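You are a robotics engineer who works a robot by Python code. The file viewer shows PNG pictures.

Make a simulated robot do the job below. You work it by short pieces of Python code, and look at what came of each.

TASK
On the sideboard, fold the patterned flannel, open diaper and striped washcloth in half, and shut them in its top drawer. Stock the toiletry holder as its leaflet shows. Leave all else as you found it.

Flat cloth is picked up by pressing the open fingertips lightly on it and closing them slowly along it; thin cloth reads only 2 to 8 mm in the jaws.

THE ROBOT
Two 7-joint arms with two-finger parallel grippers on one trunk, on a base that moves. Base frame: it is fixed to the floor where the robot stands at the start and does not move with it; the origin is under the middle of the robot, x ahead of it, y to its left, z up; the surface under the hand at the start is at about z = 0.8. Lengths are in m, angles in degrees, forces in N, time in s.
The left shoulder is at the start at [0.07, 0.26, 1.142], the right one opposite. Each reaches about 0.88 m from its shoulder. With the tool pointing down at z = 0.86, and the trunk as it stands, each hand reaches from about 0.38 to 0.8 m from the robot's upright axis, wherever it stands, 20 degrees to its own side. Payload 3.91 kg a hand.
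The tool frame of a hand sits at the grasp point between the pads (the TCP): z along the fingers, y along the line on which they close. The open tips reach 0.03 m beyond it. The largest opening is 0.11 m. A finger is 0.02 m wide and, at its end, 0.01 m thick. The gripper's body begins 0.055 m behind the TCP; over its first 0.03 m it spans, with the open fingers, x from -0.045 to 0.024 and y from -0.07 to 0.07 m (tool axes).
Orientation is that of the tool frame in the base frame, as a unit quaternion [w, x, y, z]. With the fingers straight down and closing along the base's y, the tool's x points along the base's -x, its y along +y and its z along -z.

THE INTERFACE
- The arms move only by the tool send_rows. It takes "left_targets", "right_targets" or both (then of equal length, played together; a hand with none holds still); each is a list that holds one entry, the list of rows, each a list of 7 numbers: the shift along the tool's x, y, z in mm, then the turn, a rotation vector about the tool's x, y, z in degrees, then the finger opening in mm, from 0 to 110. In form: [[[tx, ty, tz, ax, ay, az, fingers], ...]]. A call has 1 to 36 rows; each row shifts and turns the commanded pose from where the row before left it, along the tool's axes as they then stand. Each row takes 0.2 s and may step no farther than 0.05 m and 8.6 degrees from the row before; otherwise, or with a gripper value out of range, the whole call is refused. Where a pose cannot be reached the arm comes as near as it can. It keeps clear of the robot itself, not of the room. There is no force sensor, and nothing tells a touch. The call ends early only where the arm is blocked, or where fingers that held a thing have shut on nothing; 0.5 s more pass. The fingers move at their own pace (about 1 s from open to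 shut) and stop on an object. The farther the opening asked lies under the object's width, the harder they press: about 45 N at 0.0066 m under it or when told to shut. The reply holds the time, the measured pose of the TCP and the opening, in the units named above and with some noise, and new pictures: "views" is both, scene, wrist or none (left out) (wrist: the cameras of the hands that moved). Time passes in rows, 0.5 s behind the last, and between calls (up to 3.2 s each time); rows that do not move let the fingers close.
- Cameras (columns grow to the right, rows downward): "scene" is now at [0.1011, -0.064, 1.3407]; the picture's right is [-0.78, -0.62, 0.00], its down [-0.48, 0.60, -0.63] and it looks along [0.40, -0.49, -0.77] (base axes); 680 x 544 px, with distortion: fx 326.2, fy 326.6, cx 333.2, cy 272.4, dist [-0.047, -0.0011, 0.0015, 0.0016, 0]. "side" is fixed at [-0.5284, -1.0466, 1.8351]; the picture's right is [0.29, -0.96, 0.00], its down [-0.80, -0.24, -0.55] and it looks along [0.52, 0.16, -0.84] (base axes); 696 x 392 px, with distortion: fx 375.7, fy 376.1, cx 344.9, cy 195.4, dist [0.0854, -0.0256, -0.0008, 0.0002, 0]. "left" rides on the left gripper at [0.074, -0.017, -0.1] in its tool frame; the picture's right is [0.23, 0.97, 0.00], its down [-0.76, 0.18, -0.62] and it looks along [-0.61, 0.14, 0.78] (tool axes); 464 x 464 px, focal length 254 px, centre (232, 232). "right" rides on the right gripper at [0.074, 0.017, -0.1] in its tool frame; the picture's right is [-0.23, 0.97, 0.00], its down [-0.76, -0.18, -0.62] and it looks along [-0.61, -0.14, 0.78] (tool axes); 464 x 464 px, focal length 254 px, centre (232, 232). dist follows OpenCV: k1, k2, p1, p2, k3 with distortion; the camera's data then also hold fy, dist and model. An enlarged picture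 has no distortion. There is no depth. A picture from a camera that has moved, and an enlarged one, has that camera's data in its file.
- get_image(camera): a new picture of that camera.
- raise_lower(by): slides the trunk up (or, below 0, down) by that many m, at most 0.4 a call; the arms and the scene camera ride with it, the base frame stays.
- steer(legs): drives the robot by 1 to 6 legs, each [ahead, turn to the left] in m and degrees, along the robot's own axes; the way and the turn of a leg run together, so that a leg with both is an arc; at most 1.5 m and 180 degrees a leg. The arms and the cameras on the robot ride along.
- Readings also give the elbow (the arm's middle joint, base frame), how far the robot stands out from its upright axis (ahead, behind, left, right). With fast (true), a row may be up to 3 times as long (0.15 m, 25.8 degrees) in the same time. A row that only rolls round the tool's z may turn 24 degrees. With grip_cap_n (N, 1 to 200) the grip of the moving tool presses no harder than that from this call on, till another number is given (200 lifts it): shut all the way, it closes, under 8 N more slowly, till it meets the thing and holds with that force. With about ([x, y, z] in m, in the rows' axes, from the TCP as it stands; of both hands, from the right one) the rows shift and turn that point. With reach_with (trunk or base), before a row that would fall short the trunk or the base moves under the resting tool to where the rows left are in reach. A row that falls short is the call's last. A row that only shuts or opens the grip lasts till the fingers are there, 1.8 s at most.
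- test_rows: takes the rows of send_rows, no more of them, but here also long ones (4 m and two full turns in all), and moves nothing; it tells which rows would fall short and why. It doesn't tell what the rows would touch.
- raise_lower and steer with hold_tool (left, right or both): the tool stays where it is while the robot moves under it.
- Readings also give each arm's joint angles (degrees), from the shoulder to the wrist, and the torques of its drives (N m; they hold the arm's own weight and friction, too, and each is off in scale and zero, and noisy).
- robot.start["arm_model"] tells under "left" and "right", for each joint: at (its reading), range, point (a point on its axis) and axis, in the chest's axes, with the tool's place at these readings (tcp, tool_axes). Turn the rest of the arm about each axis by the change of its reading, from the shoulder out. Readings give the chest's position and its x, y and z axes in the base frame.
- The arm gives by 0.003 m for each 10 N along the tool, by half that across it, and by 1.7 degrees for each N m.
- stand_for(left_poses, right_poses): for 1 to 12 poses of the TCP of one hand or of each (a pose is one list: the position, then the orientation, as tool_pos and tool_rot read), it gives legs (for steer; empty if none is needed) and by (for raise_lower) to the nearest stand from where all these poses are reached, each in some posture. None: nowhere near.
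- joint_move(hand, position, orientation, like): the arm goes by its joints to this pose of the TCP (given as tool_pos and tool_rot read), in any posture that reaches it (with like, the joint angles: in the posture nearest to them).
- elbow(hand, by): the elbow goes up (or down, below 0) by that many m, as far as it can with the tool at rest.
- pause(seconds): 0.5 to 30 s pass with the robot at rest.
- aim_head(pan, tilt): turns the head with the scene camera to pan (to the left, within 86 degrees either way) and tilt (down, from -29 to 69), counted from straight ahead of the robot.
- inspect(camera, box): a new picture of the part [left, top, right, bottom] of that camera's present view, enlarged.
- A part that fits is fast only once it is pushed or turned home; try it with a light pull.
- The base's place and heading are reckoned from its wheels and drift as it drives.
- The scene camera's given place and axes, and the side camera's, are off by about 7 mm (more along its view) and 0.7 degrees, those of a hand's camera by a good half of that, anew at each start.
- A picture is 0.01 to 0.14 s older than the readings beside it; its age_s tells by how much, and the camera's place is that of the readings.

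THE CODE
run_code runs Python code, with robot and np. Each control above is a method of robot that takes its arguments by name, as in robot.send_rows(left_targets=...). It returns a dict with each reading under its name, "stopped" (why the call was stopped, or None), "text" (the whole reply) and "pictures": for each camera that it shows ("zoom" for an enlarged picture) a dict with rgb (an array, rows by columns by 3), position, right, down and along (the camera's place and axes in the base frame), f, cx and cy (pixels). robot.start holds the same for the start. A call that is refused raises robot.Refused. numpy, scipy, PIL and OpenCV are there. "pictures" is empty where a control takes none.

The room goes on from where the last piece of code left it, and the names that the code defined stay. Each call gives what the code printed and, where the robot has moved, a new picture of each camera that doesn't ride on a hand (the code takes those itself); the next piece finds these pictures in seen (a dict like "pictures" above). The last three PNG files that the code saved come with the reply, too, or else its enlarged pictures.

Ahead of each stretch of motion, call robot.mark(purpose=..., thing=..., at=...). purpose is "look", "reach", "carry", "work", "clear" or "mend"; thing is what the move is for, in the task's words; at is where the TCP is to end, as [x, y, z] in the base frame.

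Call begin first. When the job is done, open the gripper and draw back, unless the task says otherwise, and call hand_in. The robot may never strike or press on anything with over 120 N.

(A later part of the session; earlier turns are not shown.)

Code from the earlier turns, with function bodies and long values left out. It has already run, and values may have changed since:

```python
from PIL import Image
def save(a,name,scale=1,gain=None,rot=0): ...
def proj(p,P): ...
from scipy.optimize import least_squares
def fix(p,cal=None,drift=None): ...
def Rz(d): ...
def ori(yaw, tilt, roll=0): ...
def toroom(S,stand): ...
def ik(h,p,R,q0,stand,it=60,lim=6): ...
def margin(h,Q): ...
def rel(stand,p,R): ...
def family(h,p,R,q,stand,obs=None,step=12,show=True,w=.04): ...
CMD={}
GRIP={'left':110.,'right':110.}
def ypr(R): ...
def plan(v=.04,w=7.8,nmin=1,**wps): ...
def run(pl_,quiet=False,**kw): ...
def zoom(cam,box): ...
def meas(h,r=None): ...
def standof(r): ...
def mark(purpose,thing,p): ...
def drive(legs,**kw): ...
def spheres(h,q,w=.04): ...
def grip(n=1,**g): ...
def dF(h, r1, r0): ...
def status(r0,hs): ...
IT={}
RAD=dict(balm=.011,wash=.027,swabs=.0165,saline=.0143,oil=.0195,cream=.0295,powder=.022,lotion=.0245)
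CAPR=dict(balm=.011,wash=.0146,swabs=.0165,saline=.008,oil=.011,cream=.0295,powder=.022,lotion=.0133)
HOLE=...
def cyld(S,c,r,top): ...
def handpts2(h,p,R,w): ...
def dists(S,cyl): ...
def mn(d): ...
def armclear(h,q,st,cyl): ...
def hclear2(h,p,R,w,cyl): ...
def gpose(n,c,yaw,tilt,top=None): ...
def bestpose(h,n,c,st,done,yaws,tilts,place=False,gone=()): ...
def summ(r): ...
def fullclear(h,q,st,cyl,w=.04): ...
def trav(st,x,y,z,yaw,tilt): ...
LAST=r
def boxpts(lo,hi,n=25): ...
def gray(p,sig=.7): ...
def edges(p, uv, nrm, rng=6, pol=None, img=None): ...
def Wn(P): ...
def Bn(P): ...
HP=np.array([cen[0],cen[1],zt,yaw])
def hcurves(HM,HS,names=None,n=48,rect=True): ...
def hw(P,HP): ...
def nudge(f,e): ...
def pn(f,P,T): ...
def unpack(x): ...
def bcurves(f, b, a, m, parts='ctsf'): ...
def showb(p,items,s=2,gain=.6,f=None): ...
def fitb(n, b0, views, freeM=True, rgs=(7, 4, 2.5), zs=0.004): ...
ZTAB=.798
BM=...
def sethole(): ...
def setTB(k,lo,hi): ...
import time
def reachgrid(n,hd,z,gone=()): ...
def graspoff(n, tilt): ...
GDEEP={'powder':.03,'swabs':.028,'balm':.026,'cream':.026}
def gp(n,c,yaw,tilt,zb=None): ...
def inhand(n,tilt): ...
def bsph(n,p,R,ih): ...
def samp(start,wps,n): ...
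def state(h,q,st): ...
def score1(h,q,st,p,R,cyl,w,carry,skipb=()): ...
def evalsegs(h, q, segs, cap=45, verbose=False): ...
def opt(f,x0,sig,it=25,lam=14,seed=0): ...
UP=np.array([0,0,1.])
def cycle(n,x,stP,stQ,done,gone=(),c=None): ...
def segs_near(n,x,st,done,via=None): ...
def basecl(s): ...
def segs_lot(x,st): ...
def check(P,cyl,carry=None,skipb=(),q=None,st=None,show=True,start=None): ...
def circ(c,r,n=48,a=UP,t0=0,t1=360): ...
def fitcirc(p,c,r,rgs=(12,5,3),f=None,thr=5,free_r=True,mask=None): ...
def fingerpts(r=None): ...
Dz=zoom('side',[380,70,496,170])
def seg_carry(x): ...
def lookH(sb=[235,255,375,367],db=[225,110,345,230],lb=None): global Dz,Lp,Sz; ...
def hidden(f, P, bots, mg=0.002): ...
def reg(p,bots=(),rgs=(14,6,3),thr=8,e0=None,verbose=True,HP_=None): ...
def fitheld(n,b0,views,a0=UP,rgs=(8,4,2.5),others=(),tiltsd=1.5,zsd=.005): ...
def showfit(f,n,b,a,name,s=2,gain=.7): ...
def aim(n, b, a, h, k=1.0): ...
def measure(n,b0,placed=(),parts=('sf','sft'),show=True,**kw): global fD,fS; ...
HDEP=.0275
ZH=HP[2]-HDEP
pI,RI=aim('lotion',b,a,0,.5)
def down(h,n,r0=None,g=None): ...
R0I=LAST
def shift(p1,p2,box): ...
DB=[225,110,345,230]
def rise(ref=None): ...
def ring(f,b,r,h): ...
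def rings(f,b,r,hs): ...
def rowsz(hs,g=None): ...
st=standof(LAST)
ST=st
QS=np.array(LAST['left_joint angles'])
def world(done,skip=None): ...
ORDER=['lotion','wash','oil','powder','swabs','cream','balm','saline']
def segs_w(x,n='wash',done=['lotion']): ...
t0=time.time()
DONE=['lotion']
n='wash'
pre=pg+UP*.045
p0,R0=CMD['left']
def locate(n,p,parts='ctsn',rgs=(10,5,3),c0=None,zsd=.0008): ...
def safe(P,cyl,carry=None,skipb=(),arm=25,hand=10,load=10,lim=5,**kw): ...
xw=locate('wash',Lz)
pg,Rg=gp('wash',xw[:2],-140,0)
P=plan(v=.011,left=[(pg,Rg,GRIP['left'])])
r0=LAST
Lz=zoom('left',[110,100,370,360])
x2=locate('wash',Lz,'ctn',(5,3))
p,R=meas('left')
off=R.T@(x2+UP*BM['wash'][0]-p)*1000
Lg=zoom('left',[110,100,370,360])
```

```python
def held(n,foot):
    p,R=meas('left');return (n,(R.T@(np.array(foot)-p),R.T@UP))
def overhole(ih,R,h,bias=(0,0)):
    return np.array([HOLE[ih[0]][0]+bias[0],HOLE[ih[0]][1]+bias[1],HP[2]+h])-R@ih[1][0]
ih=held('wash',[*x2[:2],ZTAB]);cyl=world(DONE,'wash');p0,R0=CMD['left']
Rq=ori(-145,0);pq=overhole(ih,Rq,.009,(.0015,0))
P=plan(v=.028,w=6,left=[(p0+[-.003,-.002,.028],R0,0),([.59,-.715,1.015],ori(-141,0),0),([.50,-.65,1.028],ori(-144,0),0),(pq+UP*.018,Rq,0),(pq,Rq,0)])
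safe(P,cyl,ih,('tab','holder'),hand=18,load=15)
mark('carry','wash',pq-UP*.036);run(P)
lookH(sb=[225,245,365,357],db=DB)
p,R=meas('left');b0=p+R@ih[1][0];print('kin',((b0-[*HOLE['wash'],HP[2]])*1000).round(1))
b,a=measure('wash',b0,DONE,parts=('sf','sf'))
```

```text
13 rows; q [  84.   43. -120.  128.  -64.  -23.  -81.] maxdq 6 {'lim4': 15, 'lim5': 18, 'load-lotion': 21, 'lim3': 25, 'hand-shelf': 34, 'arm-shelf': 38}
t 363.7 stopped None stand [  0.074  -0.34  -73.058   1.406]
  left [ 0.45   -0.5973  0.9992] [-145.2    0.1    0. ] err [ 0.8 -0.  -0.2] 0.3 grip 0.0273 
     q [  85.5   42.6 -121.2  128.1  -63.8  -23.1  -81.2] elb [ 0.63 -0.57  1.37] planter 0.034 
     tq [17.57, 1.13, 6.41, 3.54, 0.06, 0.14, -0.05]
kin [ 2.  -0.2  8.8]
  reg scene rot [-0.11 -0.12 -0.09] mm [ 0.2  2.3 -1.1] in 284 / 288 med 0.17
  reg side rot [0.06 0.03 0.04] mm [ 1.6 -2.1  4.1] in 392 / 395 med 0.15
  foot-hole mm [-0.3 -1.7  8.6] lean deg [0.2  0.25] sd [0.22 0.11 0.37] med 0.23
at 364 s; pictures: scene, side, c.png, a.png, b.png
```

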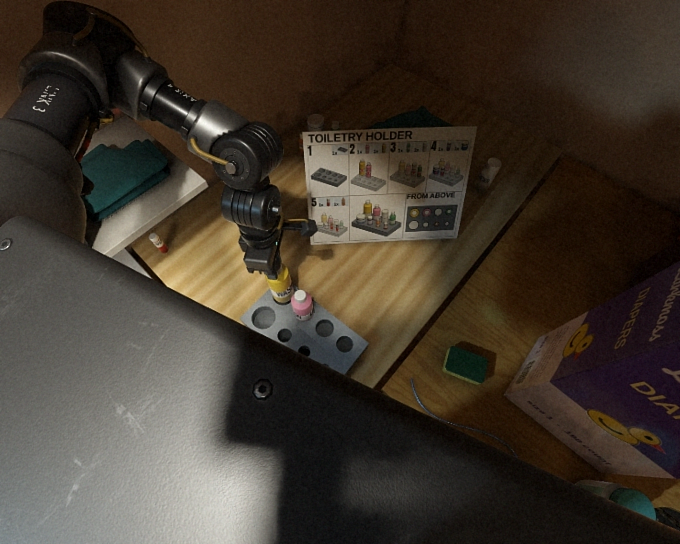

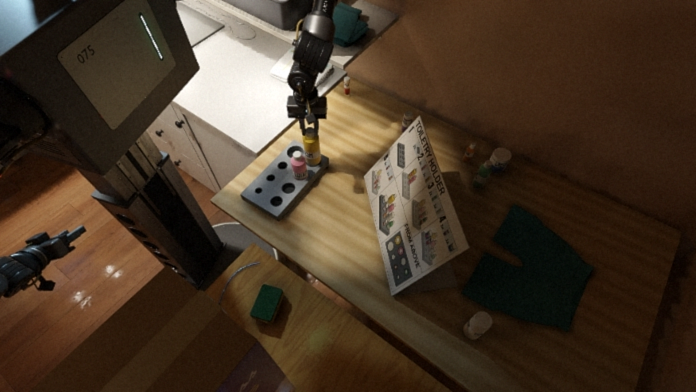

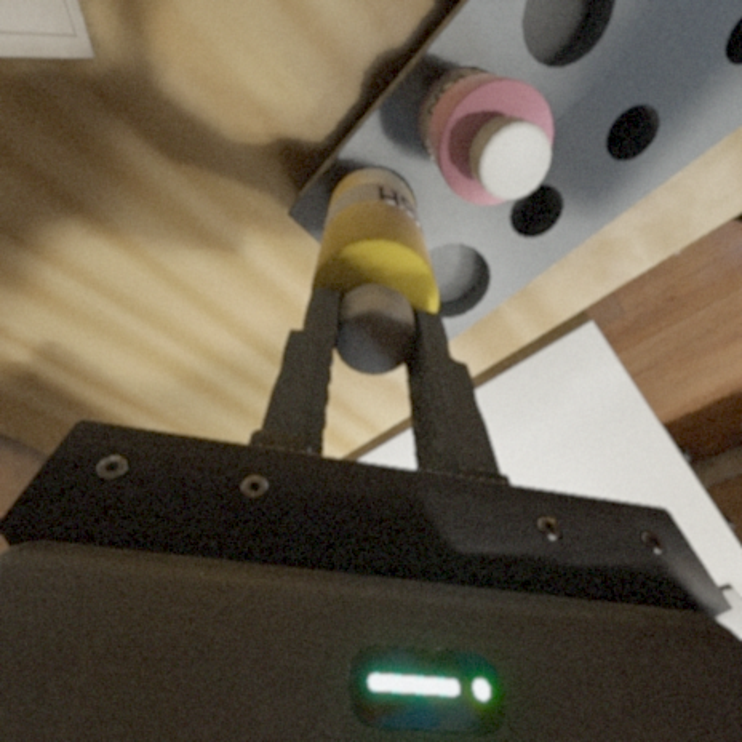

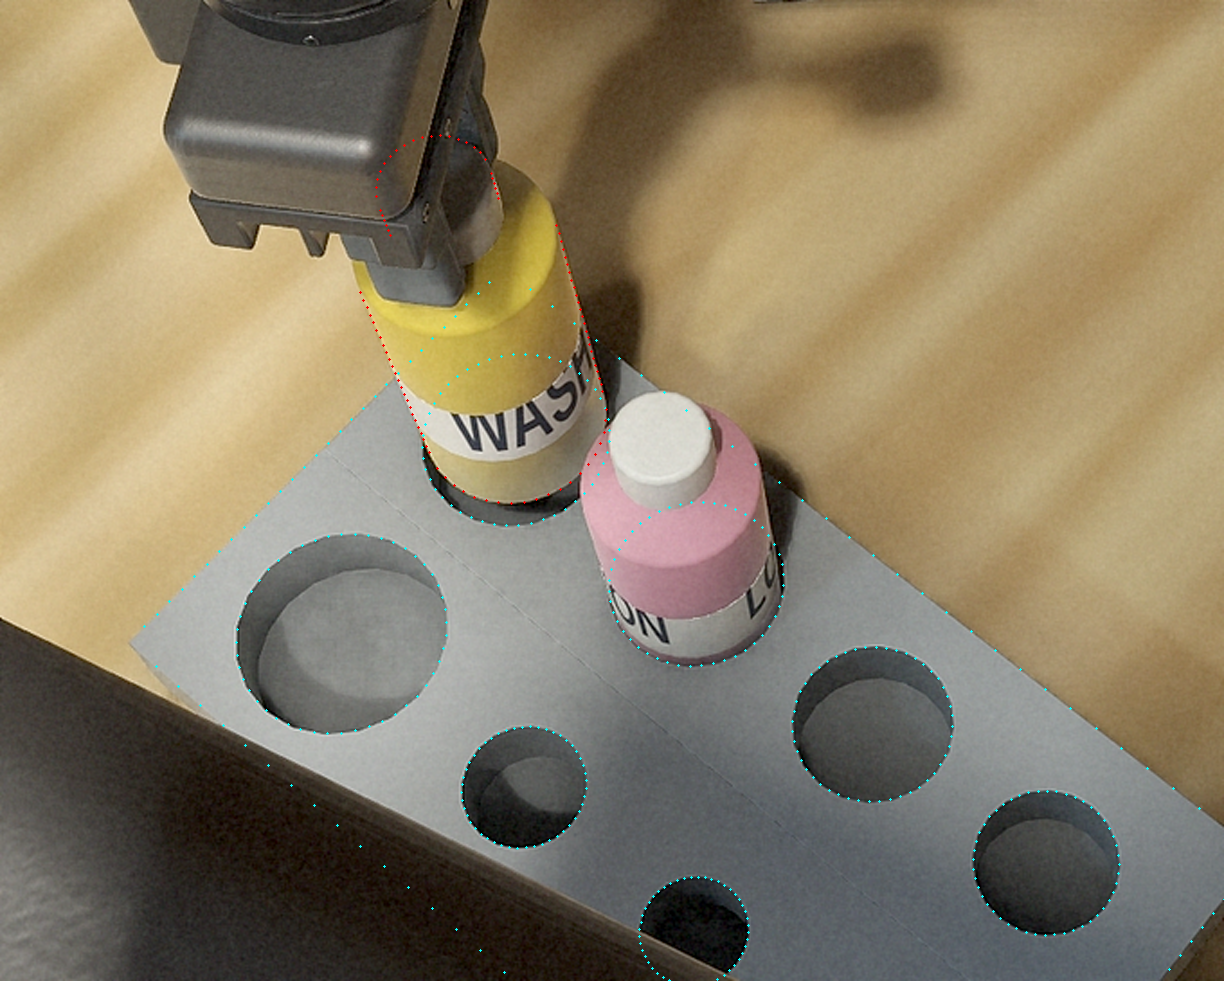

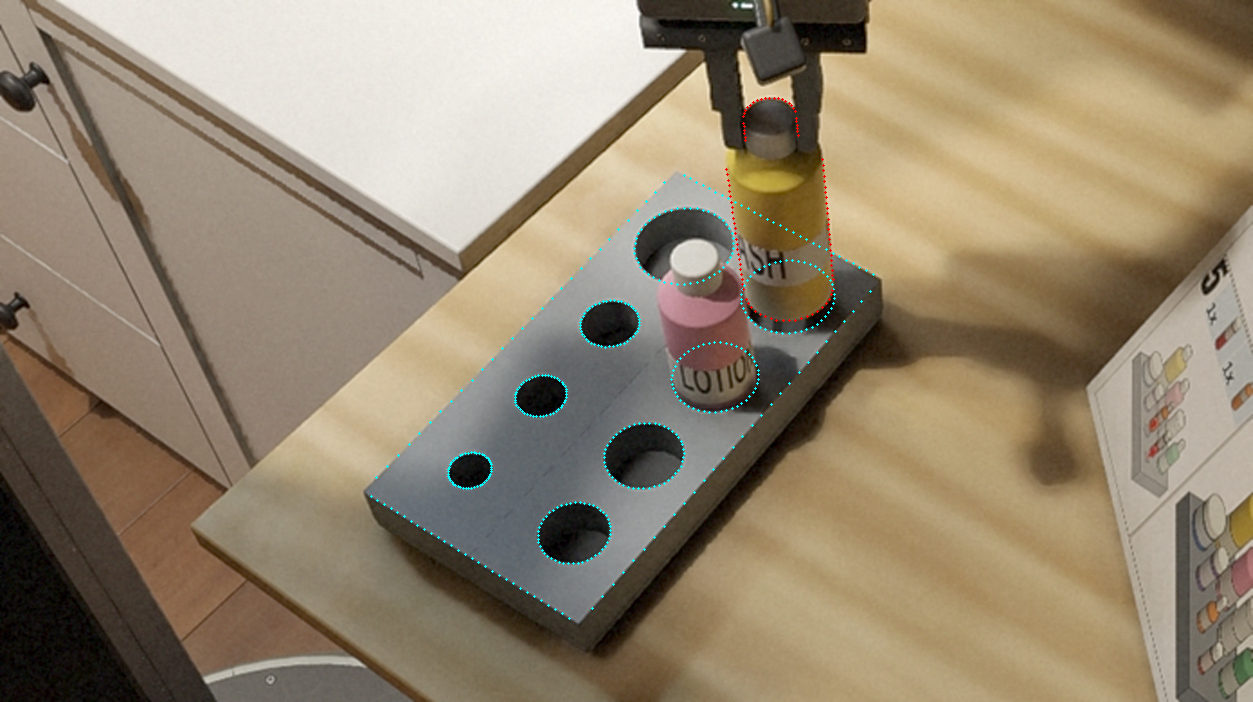

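```python
def insert(n,b,a,press=.0085):
    global pI,RI,R0I
    pI,RI=aim(n,b,a,0,.6);R0I=LAST;mark('work',n,pI-UP*HDEP)
    h0=b[2]-HP[2];run(rowsz([h0-.002,h0*.4,0,-.005]),quiet=True);e=(meas('left')[0]-CMD['left'][0])*1000;print('entered err',e.round(1),'dF',dF('left',LAST,R0I).round(1))
    if e[2]>1.6:raise RuntimeError('resists at the rim')
    run(rowsz([-.012,-.021,-.027,-.027-press*.6,-.027-press]),quiet=True);ft=(meas('left')[0]-pI)*1000;print('pressed foot',ft.round(1),'dF',dF('left',LAST,R0I).round(1))
    run({'left':[(pI+UP*(ft[2]/1000-.0006),RI,GRIP['left'])]},quiet=True);print('eased',((meas('left')[0]-pI)*1000).round(1),dF('left',LAST,R0I).round(1));return ft
ft=insert('wash',b,a);lookH(sb=[225,245,365,357],db=DB)
```

```text
entered err [ 1.   0.  -0.6] dF [-0.3  0.4  0.2]
pressed foot [ -0.4   0.3 -27.9] dF [ 2.1  1.1 19.3]
eased [  0.1   0.1 -27.9] [-0.6  0.7  3.3]
at 367 s; pictures: scene, side, a.png, b.png, c.png
```

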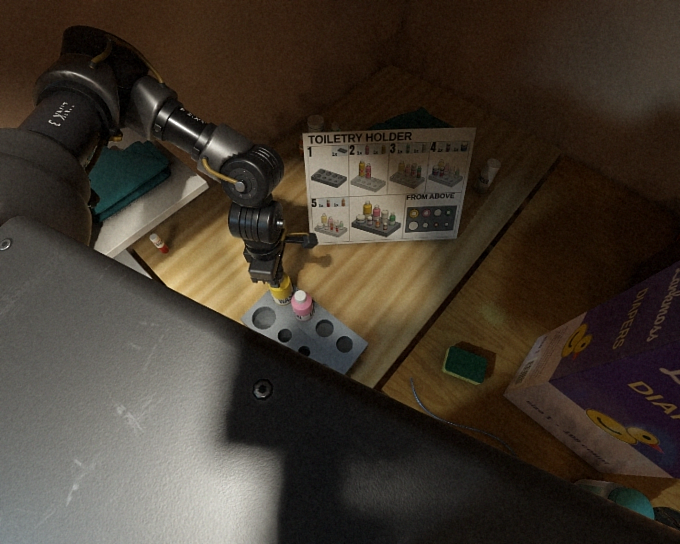

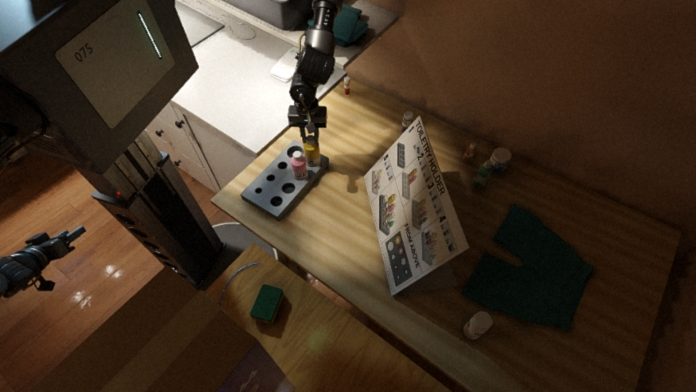

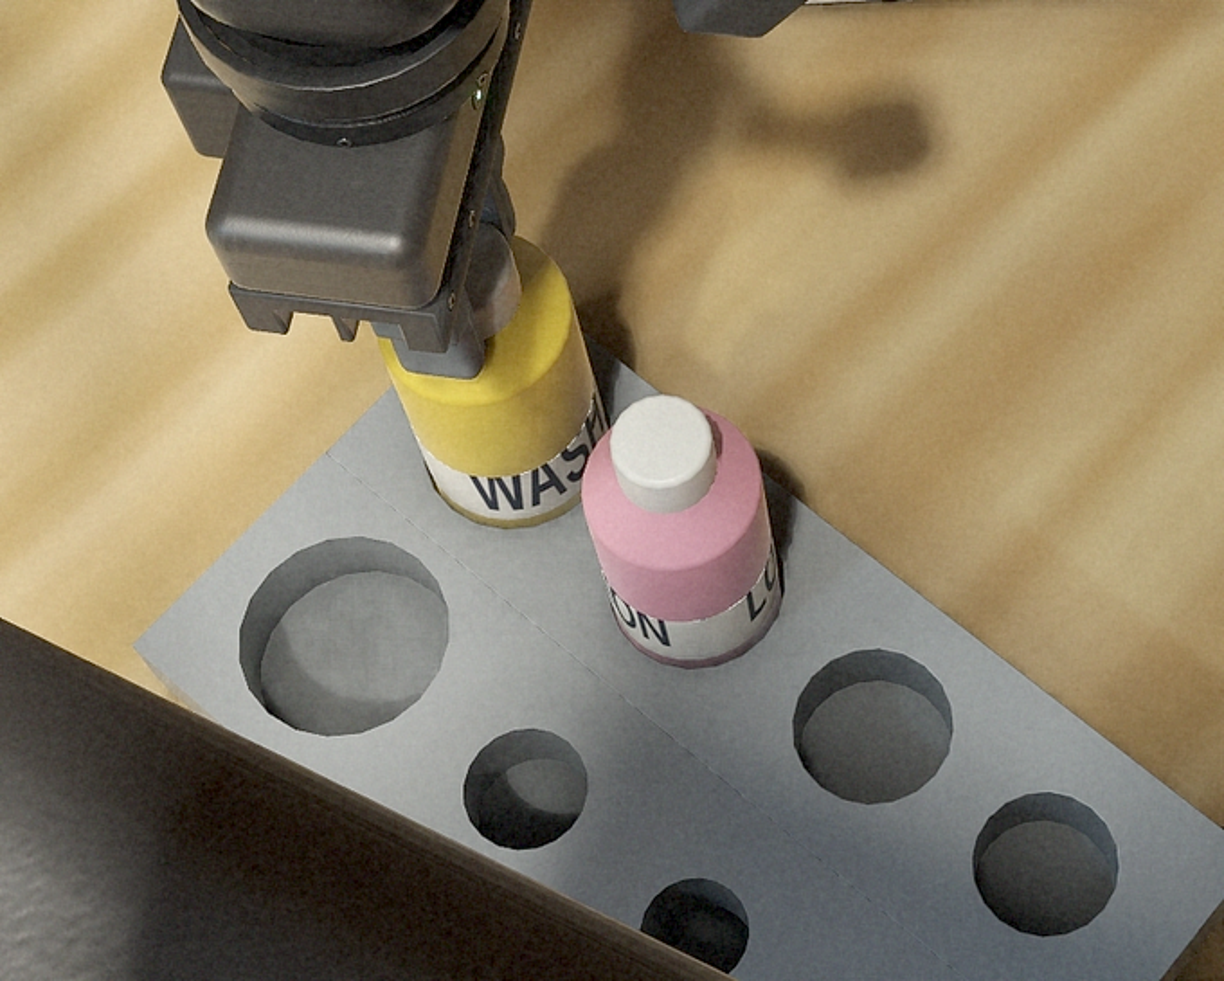

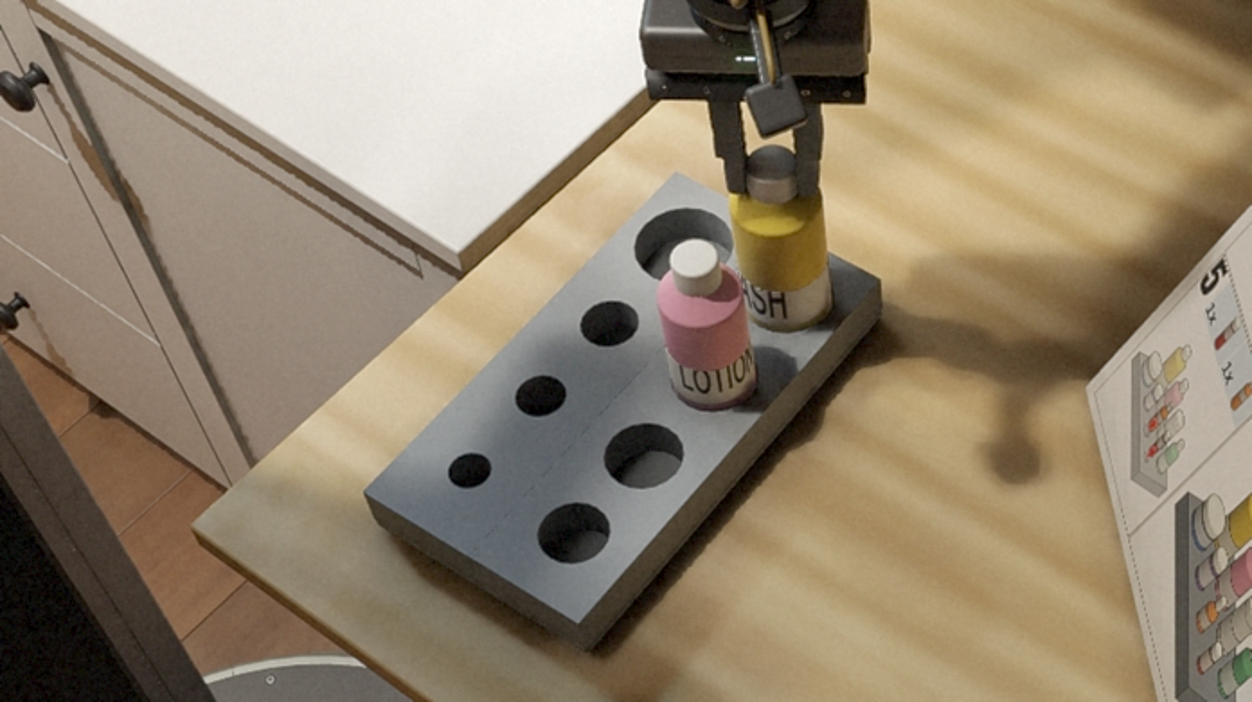

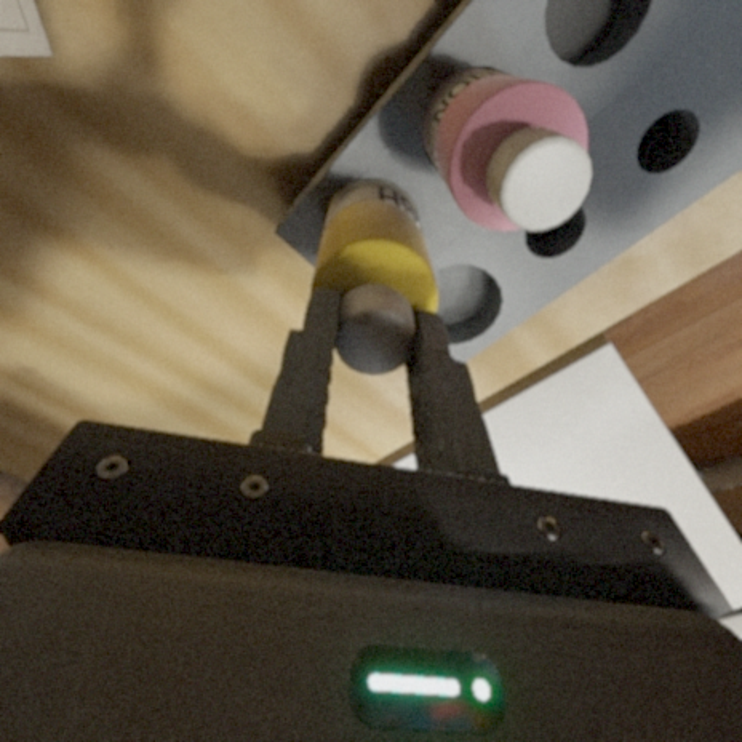

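```python
DONE=['lotion','wash'];ORDER=['lotion','wash','powder','oil','cream','swabs','saline','balm']
for n in('wash','lotion','oil','saline'):BM[n][3]=.0165
SP=standof(LAST)[:2];print(SP)
SEED=[np.array(s,float) for s in([85,45,-120,120,-40,-15,-100],[70,40,-110,50,-30,10,-80],[50,40,-100,110,0,-40,-110],[30,30,-70,100,10,-30,-110])]
def fam(n,c,st,done,yaws,tilt,place=False,gone=(),top=3,j4=0):
    cyl=[x for x in world(done,n) if x[0] not in gone];res=[];sh=Rz(st[2])@[.07,.26,0]+[st[0],st[1],st[3]]
    for yaw in yaws:
        p,R=gp(n,c,yaw,tilt,ZH if place else None);dj=np.linalg.norm(p-R[:,2]*.267-sh)
        if dj>.612 or dj<.26:continue
        hc=hclear2('left',p,R,2*CAPR[n]+(.007 if place else .02),cyl)
        if hc[0]<.002:continue
        for s in SEED:
            q,e=ik('left',p,R,s.copy(),st,40,lim=1)
            if e<1e-3:break
        else:continue
        for q in family('left',p,R,q,st,show=False,step=15):
            if q[2]>-20 or q[3]<j4:continue
            (d,nm),S=armclear('left',q,st,cyl);m=margin('left',q[None]);res.append((round(min(d*1000,m*3,hc[0]*4000,60)),yaw,round(d*1000),nm,round(m),round(hc[0]*1000),hc[1],q.round().astype(int).tolist(),S[4,:3].round(2).tolist()))
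    res.sort(key=lambda x:-x[0]);return res[:top]
t0=time.time()
for hd in(-115,-125,-135):
    for z in(1.18,1.26,1.34):
        for tl in(40,50,60):
            r=fam('powder',IT['powder'][:2],SP+[hd,z],DONE,range(-110,-30,10),tl,top=1,j4=22)
            if r:print(hd,z,tl,r[0])
print(time.time()-t0)
```

```text
[0.07397215854158246, -0.3403620510250982]
-115 1.18 40 (26, -70, 26, 'leaflet', 27, 17, 'leaflet', [78, 33, -68, 29, -49, -39, -71], [0.31, -0.89, 1.12])
-115 1.18 50 (48, -60, 48, 'leaflet', 25, 25, 'leaflet', [55, 22, -22, 44, 24, -64, -147], [0.27, -0.85, 1.0])
-115 1.18 60 (46, -60, 46, 'leaflet', 24, 23, 'leaflet', [52, 22, -28, 46, 34, -57, -148], [0.27, -0.84, 0.98])
-115 1.26 40 (5, -80, 5, 'leaflet', 31, 8, 'leaflet', [57, 31, -27, 33, -23, -47, -120], [0.32, -0.86, 1.1])
-115 1.26 50 (25, -70, 25, 'leaflet', 11, 12, 'leaflet', [82, 26, -136, 34, -34, -13, -19], [0.27, -0.89, 1.19])
-115 1.26 60 (21, -70, 21, 'leaflet', 28, 8, 'leaflet', [46, 22, -21, 42, 22, -42, -144], [0.29, -0.82, 1.03])
-125 1.18 40 (60, -50, 61, 'leaflet', 24, 43, 'leaflet', [79, 42, -71, 28, -60, -46, -46], [0.27, -0.92, 1.13])
-125 1.18 50 (60, -50, 60, 'leaflet', 30, 42, 'leaflet', [72, 46, -67, 42, -54, -60, -43], [0.29, -0.92, 1.1])
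-125 1.18 60 (60, -50, 67, 'leaflet', 21, 41, 'leaflet', [48, 31, -26, 49, 49, -65, -151], [0.25, -0.87, 0.98])
-125 1.26 40 (47, -60, 47, 'leaflet', 31, 29, 'leaflet', [71, 44, -78, 33, -48, -36, -50], [0.29, -0.91, 1.17])
-125 1.26 50 (60, -50, 60, 'leaflet', 33, 42, 'leaflet', [63, 41, -64, 35, -37, -57, -54], [0.28, -0.9, 1.14])
-125 1.26 60 (60, -50, 71, 'leaflet', 33, 41, 'leaflet', [47, 28, -25, 35, 39, -54, -137], [0.23, -0.86, 1.05])
-125 1.34 40 (26, -70, 26, 'leaflet', 30, 17, 'leaflet', [46, 38, -26, 32, -16, -45, -109], [0.29, -0.87, 1.15])
-125 1.34 50 (24, -70, 24, 'leaflet', 39, 12, 'leaflet', [39, 37, -25, 41, 0, -45, -116], [0.3, -0.85, 1.12])
-125 1.34 60 (21, -70, 21, 'leaflet', 38, 8, 'leaflet', [35, 33, -24, 40, 18, -37, -126], [0.29, -0.83, 1.09])
-135 1.18 40 (60, -50, 67, 'leaflet', 20, 43, 'leaflet', [93, 58, -116, 48, -64, -22, -14], [0.27, -0.95, 1.18])
-135 1.18 50 (60, -50, 61, 'leaflet', 22, 42, 'leaflet', [61, 62, -56, 55, -62, -61, -35], [0.31, -0.93, 1.1])
-135 1.18 60 (60, -50, 65, 'leaflet', 29, 41, 'leaflet', [61, 63, -64, 60, -55, -68, -31], [0.31, -0.93, 1.1])
-135 1.26 40 (60, -50, 60, 'leaflet', 30, 43, 'leaflet', [59, 57, -58, 40, -54, -48, -43], [0.28, -0.93, 1.16])
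-135 1.26 50 (60, -50, 61, 'leaflet', 38, 42, 'leaflet', [52, 58, -55, 49, -46, -59, -43], [0.3, -0.92, 1.14])
-135 1.26 60 (60, -50, 67, 'leaflet', 45, 41, 'leaflet', [54, 58, -69, 52, -39, -63, -37], [0.29, -0.92, 1.14])
-135 1.34 40 (47, -60, 47, 'leaflet', 34, 29, 'leaflet', [49, 55, -57, 36, -37, -38, -57], [0.28, -0.92, 1.2])
-135 1.34 50 (60, -50, 60, 'leaflet', 35, 42, 'leaflet', [42, 50, -45, 37, -21, -56, -66], [0.27, -0.9, 1.16])
-135 1.34 60 (60, -50, 70, 'leaflet', 32, 41, 'leaflet', [34, 38, -24, 34, 27, -53, -114], [0.23, -0.87, 1.1])
1.6112425327301025
at 367 s; pictures: none, as the robot has not moved
```

```python
def bodyclear(st,cyl):
    P=[[x,y,z,0] for x in(-.18,-.12,-.06) for y in(-.11,0,.11) for z in(.78-st[3],.8-st[3],1.1-st[3],1.2-st[3])]+[[x,y,z,0] for x in np.linspace(-.04,.175,5) for y in np.linspace(-.165,.165,6) for z in(-.265,-.13,0)]
    return mn(dists(toroom(np.array(P,float),st),cyl))
def back(hd,d,sp=None):
    sp=SP if sp is None else sp;return [sp[0]-d*np.cos(np.radians(hd)),sp[1]-d*np.sin(np.radians(hd))]
for tl in(40,48):
  for hd in(-55,-70,-85,-100):
    for d in(0,.08,.16):
        s=back(hd,d)+[hd,1.41];r=fam('powder',HOLE['powder'],s,DONE,range(-200,-10,10),tl,place=True,top=1)
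        print(tl,hd,d,r[0] if r else '')
for hd in(-120,-127,-135):print(hd,bodyclear(SP+[hd,1.24],world(DONE)))
```

```text
40 -55 0 (27, -40, 31, 'chest', 9, 10, 'lotion', [42, 10, -112, 108, 7, -106, -63], [0.5, -0.42, 1.12])
40 -55 0.08 (40, -40, 74, 'chest', 15, 10, 'lotion', [48, 5, -124, 95, 68, -100, -114], [0.44, -0.4, 1.14])
40 -55 0.16 (60, -30, 63, 'chest', 22, 16, 'lotion', [38, 6, -76, 83, -32, -93, -52], [0.38, -0.31, 1.11])
40 -70 0 (20, -80, 20, 'chest', 8, 7, 'lotion', [62, 15, -139, 122, -26, -92, -25], [0.52, -0.59, 1.22])
40 -70 0.08 (32, -40, 38, 'shelf', 11, 10, 'lotion', [40, 21, -103, 107, 13, -104, -68], [0.5, -0.42, 1.13])
40 -70 0.16 (41, -30, 98, 'chest', 14, 16, 'lotion', [34, 16, -79, 93, 0, -101, -68], [0.43, -0.34, 1.11])
40 -85 0 (23, -80, 24, 'chest', 8, 7, 'lotion', [55, 25, -139, 127, -25, -103, -17], [0.5, -0.65, 1.19])
40 -85 0.08 (28, -80, 41, 'chest', 14, 7, 'lotion', [61, 28, -133, 122, -29, -89, -21], [0.52, -0.58, 1.23])
40 -85 0.16 (33, -40, 41, 'shelf', 11, 10, 'lotion', [31, 28, -81, 105, 2, -104, -64], [0.49, -0.4, 1.11])
40 -100 0 (5, -80, 43, 'chest', 2, 7, 'lotion', [41, 36, -131, 129, -33, -113, -6], [0.48, -0.68, 1.16])
40 -100 0.08 (28, -80, 28, 'shelf', 14, 7, 'lotion', [43, 41, -114, 126, -41, -101, -13], [0.52, -0.61, 1.18])
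40 -100 0.16 (28, -80, 68, 'chest', 14, 7, 'lotion', [60, 39, -133, 121, -2, -89, -39], [0.52, -0.59, 1.24])
48 -55 0 (24, -80, 32, 'shelf', 8, 7, 'lotion', [24, 22, -109, 112, 70, -56, -164], [0.5, -0.3, 1.08])
48 -55 0.08 (40, -40, 82, 'chest', 14, 10, 'lotion', [51, 5, -127, 96, 40, -101, -83], [0.45, -0.41, 1.16])
48 -55 0.16 (59, -30, 59, 'chest', 20, 16, 'lotion', [44, 3, -109, 79, 50, -95, -103], [0.37, -0.33, 1.13])
48 -70 0 (16, -70, 21, 'chest', 8, 4, 'lotion', [56, 13, -139, 119, -17, -104, -26], [0.51, -0.57, 1.18])
48 -70 0.08 (28, -80, 28, 'shelf', 13, 7, 'lotion', [20, 30, -94, 111, 66, -57, -159], [0.51, -0.29, 1.09])
48 -70 0.16 (40, -40, 101, 'shelf', 14, 10, 'lotion', [50, 13, -120, 91, 55, -101, -95], [0.44, -0.41, 1.15])
48 -85 0 
48 -85 0.08 (16, -70, 45, 'chest', 9, 4, 'lotion', [58, 24, -138, 118, -7, -102, -29], [0.49, -0.59, 1.2])
48 -85 0.16 (28, -80, 31, 'shelf', 13, 7, 'lotion', [11, 31, -75, 110, 64, -58, -159], [0.5, -0.29, 1.08])
48 -100 0 
48 -100 0.08 (15, -80, 55, 'chest', 5, 7, 'lotion', [52, 31, -137, 124, -25, -110, -10], [0.46, -0.65, 1.19])
48 -100 0.16 (28, -80, 68, 'chest', 16, 7, 'lotion', [58, 34, -131, 118, -25, -98, -16], [0.49, -0.59, 1.22])
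-120 (0.062, 'tab')
-127 (0.046, 'tab')
-135 (0.029, 'tab')
at 367 s; pictures: none, as the robot has not moved
```

```python
GDEEP['powder']=.022
SEED+=[np.array(s,float) for s in([100,40,-120,120,-30,30,-150],[110,50,-130,120,0,-60,60],[100,30,-100,110,-60,40,100])]
def scan(n,st,done,tl,yaws,place=True,gone=()):
    out=[]
    for y in yaws:
        r=fam(n,HOLE[n] if place else IT[n][:2],st,done,[y],tl,place=place,top=1,gone=gone)
        if r and r[0][0]>15:out.append('y%d:%d%s'%(y,r[0][0],'h' if r[0][5]*4<r[0][0]+3 else ''))
    return ' '.join(out)
for tl in(32,40):
  for hd,d in((-60,0),(-75,0),(-90,0),(-105,0),(-125,0),(-70,.1),(-90,.1),(-110,.1)):
    print(tl,hd,d,scan('powder',back(hd,d)+[hd,1.41],DONE,tl,range(-270,90,15)))
for tl in(28,32,36):
    for z in(1.14,1.2):print(tl,z,fam('powder',IT['powder'][:2],SP+[-128,z],DONE,range(-100,-30,8),tl,top=1,j4=22))
```

```text
32 -60 0 y-270:28h y-210:33 y-195:20h y-180:16h y-165:16h y-150:28h y-135:20h y-90:28h y-60:16h y-45:23 y75:16h
32 -75 0 y-270:28h y-210:42h y-195:20h y-180:16h y-165:16h y-150:20 y-135:16 y30:23 y45:34 y60:20h y75:16h
32 -90 0 y-270:26h y-210:40 y-195:20h y-180:16h y-165:16h y-150:18 y-90:28h y30:23 y45:36 y60:20h y75:16h
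32 -105 0 y-270:18 y-210:23 y-195:20h y-180:16h y-165:16h y-150:28h y-135:19h y-90:27h y-75:22h y15:21 y30:27 y45:34 y60:20h y75:16h
32 -125 0 y-270:28h y-180:16h y-165:16h y-150:28h y-135:20h y-90:24 y15:18 y30:32 y45:41 y60:20h y75:16h
32 -70 0.1 y-270:28h y-210:28 y-195:20h y-180:16h y-165:16h y-150:28h y-135:20h y-90:28h y-75:24h y-60:16h y-15:16 y0:19 y15:23 y30:26 y45:26 y60:20h y75:16h
32 -90 0.1 y-270:28h y-210:43h y-195:20h y-180:16h y-165:16h y-150:28h y-135:20h y-90:28h y-75:24h y-60:16h y-45:26 y15:20 y30:30 y45:41 y60:20h y75:16h
32 -110 0.1 y-270:28h y-210:44h y-195:20h y-180:16h y-165:16h y-150:28h y-135:20h y-90:28h y-75:24h y-60:16h y15:23 y30:32 y45:44 y60:20h y75:16h
40 -60 0 y-270:23 y-210:24h y-195:24h y-180:16h y-165:20h y-150:24h y-90:23 y-75:21 y-60:16h y-45:21
40 -75 0 y-270:28h y-210:24h y-195:24h y-180:16h y-165:19h y-150:17 y45:17 y60:20h y75:16h
40 -90 0 y-270:28h y-210:24h y-195:24h y-180:16h y-165:19h y-90:26h y-75:19 y30:18 y45:22 y60:20h y75:16h
40 -105 0 y-270:28h y-195:24h y-180:16h y-165:20h y-150:24h y15:20 y30:30 y45:37 y60:20h y75:16h
40 -125 0 y-270:28h y-180:16h y-165:20h y-150:24h y-90:25 y15:16 y30:29 y45:44h y60:20h y75:16h
40 -70 0.1 y-210:24h y-195:24h y-180:16h y-165:20h y-150:24h y-90:28h y-75:24h y-60:16h y-45:32h y-30:19
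40 -90 0.1 y-270:28h y-210:24h y-195:24h y-180:16h y-165:20h y-150:24h y-75:24h y-60:16h y45:23 y60:20h y75:16h
40 -110 0.1 y-270:28h y-210:24h y-195:24h y-180:16h y-165:20h y-150:24h y-90:28h y-75:24h y0:16 y15:18 y30:22 y45:33 y60:20h y75:16h
28 1.14 [(46, -60, 46, 'leaflet', 18, 33, 'leaflet', [97, 43, -120, 25, -66, 3, -36], [0.24, -0.93, 1.16])]
28 1.2 [(34, -68, 34, 'leaflet', 21, 26, 'leaflet', [77, 50, -62, 26, -63, -33, -68], [0.29, -0.93, 1.15])]
32 1.14 [(53, -52, 61, 'leaflet', 18, 42, 'leaflet', [98, 41, -129, 28, -65, 4, -21], [0.23, -0.93, 1.16])]
32 1.2 [(47, -60, 47, 'leaflet', 21, 32, 'leaflet', [78, 49, -71, 30, -63, -34, -53], [0.28, -0.93, 1.16])]
36 1.14 [(58, -52, 64, 'leaflet', 19, 41, 'leaflet', [99, 44, -128, 36, -64, -5, -17], [0.25, -0.93, 1.17])]
36 1.2 [(60, -52, 63, 'leaflet', 22, 41, 'leaflet', [78, 47, -71, 29, -62, -41, -45], [0.27, -0.93, 1.15])]
at 367 s; pictures: none, as the robot has not moved
```

```python
ZQ=1.41
def far(n,x,done,q0,st0,gone=(),c=None,dest=None):
    tl,yp,yq,hdP,zP,hdQ=x[:6];c=IT[n][:2] if c is None else c;cyl=[k for k in world(done,n) if k[0] not in gone];cy0=[k for k in world(done) if k[0] not in gone];w=2*CAPR[n]+.028;ih=(n,inhand(n,tl))
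    pg,Rg=gp(n,c,yp,tl);pre=pg-Rg[:,2]*.025+UP*.03;pq,Rq=gp(n,HOLE[n],yq,tl,HP[2]+.009);dz=ZQ-zP;p0,R0=state('left',q0,st0);y0=ypr(R0)[0];y0=y0-360 if y0>60 else y0
    s1=SP+[hdP,ZQ];s2=SP+[hdP,zP];s4=SP+[hdQ,ZQ];A=(x[6:9],ori(x[9],x[10]));pA=rel(s1,Rz(st0[2]).T@(A[0]-[st0[0],st0[1],0]),np.eye(3))[0];yA=x[9]+hdP-st0[2]
    V1=((pA+pre+UP*dz)/2+x[11:14],ori((yA+yp)/2,(x[10]+tl)/2));pB=pq+x[14:17];yB=yq+x[17]
    pB1=rel(s1,Rz(hdQ).T@(pB-[SP[0],SP[1],0]),np.eye(3))[0];yB1=yB+hdP-hdQ;lift=pg+UP*.035
    V2=[((lift+UP*dz)*(1-t)+pB1*t+x[18:21]*(1.2-.4*t),ori(yp*(1-t)+yB1*t,tl)) for t in(.33,.67)];wl=2*CAPR[n]
    return [dict(name='leave',st=st0,cyl=cy0,w=.05,n=4,wps=[(p0+UP*.035,R0),A]),dict(name='reach',st=s1,cyl=cy0,w=w,n=10,wps=[V1,(pre+UP*dz,Rg)]),dict(name='grasp',st=s2,cyl=cyl,w=w,n=2,wps=[(pg,Rg)]),
      dict(name='lift',st=s2,cyl=cyl,w=wl,n=1,wps=[(lift,Rg)],carry=ih,skipb=('tab',)),dict(name='in',st=s1,cyl=cyl,w=wl,n=14,wps=V2+[(pB1,ori(yB1,tl))],carry=ih),
      dict(name='hover',st=s4,cyl=cyl,w=wl,n=5,wps=[(pq+UP*.025,Rq),(pq,Rq)],carry=ih,skipb=('holder',)),dict(name='insert',st=s4,cyl=cyl,w=wl+.008,n=1,wps=[(pq-UP*.036,Rq)])]
def fcost(n,x,done,q0,st0,lim=(-129,1.12),**k):
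    c,w,T,Q=evalsegs('left',q0,far(n,x,done,q0,st0,**k));return c+max(0,lim[0]-x[3])*30+max(0,lim[1]-x[4])*3000+max(0,30-Q[3][3])**2*.3
st0=standof(LAST);QS=np.array(LAST['left_joint angles']);t0=time.time()
x0=np.array([33,-58,-212,-128,1.2,-75, .43,-.64,1.06,-120,5, 0,0,.02, 0,-.05,.12,15, -.03,0,0.]);sg=np.array([2,5,6,1.5,.02,4, .02,.02,.02,10,5, .03,.03,.02, .02,.02,.02,8, .03,.03,.02])
f=lambda x:fcost('powder',x,DONE,QS,st0);print(f(x0),time.time()-t0)
xp,bf=opt(f,x0,sg,it=22);print(xp.round(3).tolist(),bf,time.time()-t0);evalsegs('left',QS,far('powder',xp,DONE,QS,st0),verbose=True)[:3]
```

```text
96.7892868833562 0.09666752815246582
[30.892, -63.597, -210.34, -128.042, 1.241, -88.692, 0.482, -0.654, 1.013, -109.978, 7.141, -0.04, -0.065, 0.013, -0.01, -0.093, 0.087, 7.379, -0.081, 0.002, 0.058] 47.67148816235373 29.662264823913574
    leave [-72.96   1.41] [  87.   48. -117.  120.  -58.  -20.  -60.] worst 47 lim4 elb [ 0.68 -0.51  1.38]
    reach [-128.04    1.41] [  93.   51. -112.   43.  -61.  -11.  -31.] worst 61 move lim4 elb [ 0.29 -0.93  1.41]
    grasp [-128.04    1.24] [  84.   46. -113.   31.  -54.   -5.  -34.] worst 41 arm-leaflet elb [ 0.26 -0.93  1.2 ]
    lift [-128.04    1.24] [  89.   48. -113.   35.  -58.   -7.  -34.] worst 52 arm-leaflet elb [ 0.28 -0.93  1.23]
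    in [-128.04    1.41] [  88.   51. -120.  120.  -43.    8. -140.] worst 69 move lim5 elb [ 0.29 -0.93  1.39]
    hover [-88.69   1.41] [  74.   52. -125.  122.  -36.   -4. -155.] worst 48 lim4 elb [ 0.62 -0.64  1.32]
    insert [-88.69   1.41] [  70.   50. -126.  116.  -33.   -4. -158.] worst 36 hand-lotion elb [ 0.61 -0.64  1.3 ]
at 367 s; pictures: none, as the robot has not moved
```

```python
def sweep(s1,cyl,q=None,s0=None,carry=None,w=.06,n=14):
    s0=np.array(s0 or standof(LAST));s1=np.array(s1);q=np.array(LAST['left_joint angles']) if q is None else q;qr=np.array(LAST['right_joint angles']);W_={}
    for t in np.linspace(0,1,n):
        s=s0+(s1-s0)*t;p,R=state('left',q,s);L=[(v if l.startswith('arm') else v/3,l) for v,l in score1('left',q,s,p,R,cyl,2*CAPR[carry[0]] if carry else w,carry) if not l.startswith('lim')]
        d,k=mn(dists(toroom(spheres('right',qr,.04),s),cyl));L.append((d*1000,'right-'+k));d,k=bodyclear(s,cyl);L.append((d*1000,'body-'+k))
        for v,l in L:W_[l]=min(W_.get(l,1e9),v)
    print('sweep',{k:round(v) for k,v in sorted(W_.items(),key=lambda x:x[1]) if v<90});return min(W_.values())
p0,R0=CMD['left'];GRIP['left']=50
A=(np.array([.478,-.65,1.02]),ori(-110,8))
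P=plan(v=.035,w=6.5,left=[(p0+UP*.04,R0,50),(A[0],A[1],66)]);GRIP['left']=0
qA=safe(P,world(DONE),hand=8);m=sweep(SP+[-130,1.41],world(DONE),q=qA)
assert m>30
mark('clear','wash',A[0]);run(grip(left=50),quiet=True);run(P,quiet=True)
mark('reach','powder',[.27,-1.275,.915]);A4=drive([(0,-54.5)]);save(A4['rgb'],'a.png',2,.6)
```

```text
8 rows; q [  87.   49. -117.  123.  -58.  -21.  -59.] maxdq 5 {'lim4': 15, 'hand-wash': 18}
sweep {'body-tab': 40, 'hand-wash': 46, 'hand-carton': 46, 'arm-shelf': 85, 'hand-lotion': 88}
t 374.6 stopped None stand [   0.066   -0.333 -129.558    1.41 ]
  left [ 0.0334 -0.8424  1.0205] [-165.9    7.8    0.6] err [0. 0. 0.] 0.0 grip 0.0645 
     q [  87.1   48.9 -117.1  122.3  -58.6  -21.   -59.3] elb [ 0.22 -0.94  1.38] box 0.042 
     tq [17.57, 0.69, 6.59, 2.58, 0.11, -0.15, 0.0]
  right [-0.004  -0.061   0.8753] [-22.6  57.1 160.8] err [0. 0. 0.] 0.0 grip 0.0397 
     q [-49.6  52.6 -46.2 100.6 -26.8   8.8 -59.2] elb [-0.3   0.09  1.23] chest 0.196 
     tq [-9.81, 7.09, -2.5, 3.95, -1.05, 0.7, 0.01]
at 375 s; pictures: scene, side, a.png
```

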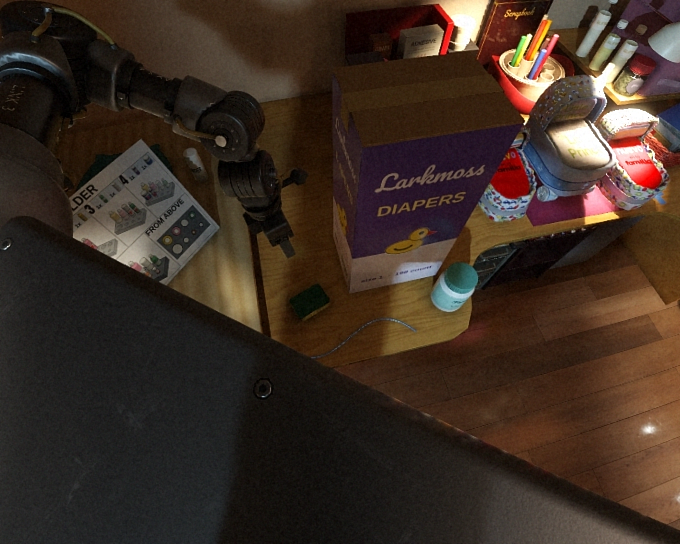

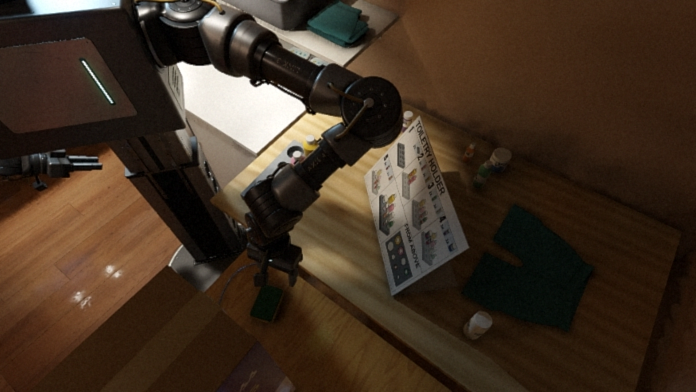

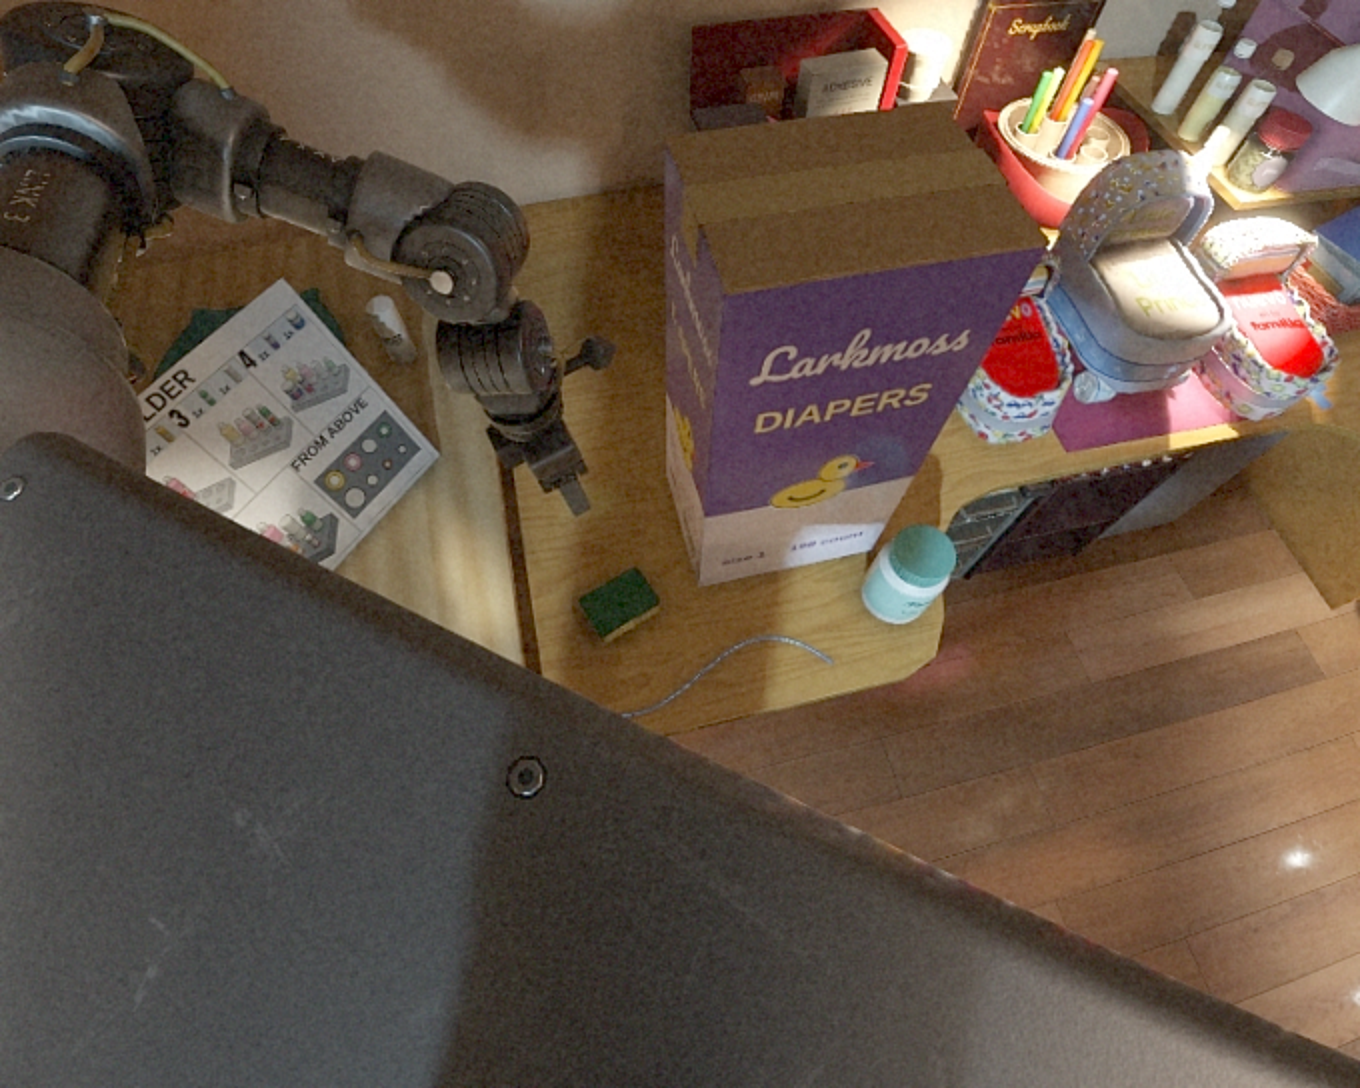

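```python
A4z=zoom('scene',[120,120,280,248]);save(A4z['rgb'],'a.png',1.7,.6)
Ds=zoom('side',[200,240,316,330]);save(Ds['rgb'],'b.png',1.5,.6)
A4s=zoom('scene',[260,240,400,352]);save(A4s['rgb'],'c.png',1.5,.6)
```

```text
at 375 s; pictures: a.png, b.png, c.png
```

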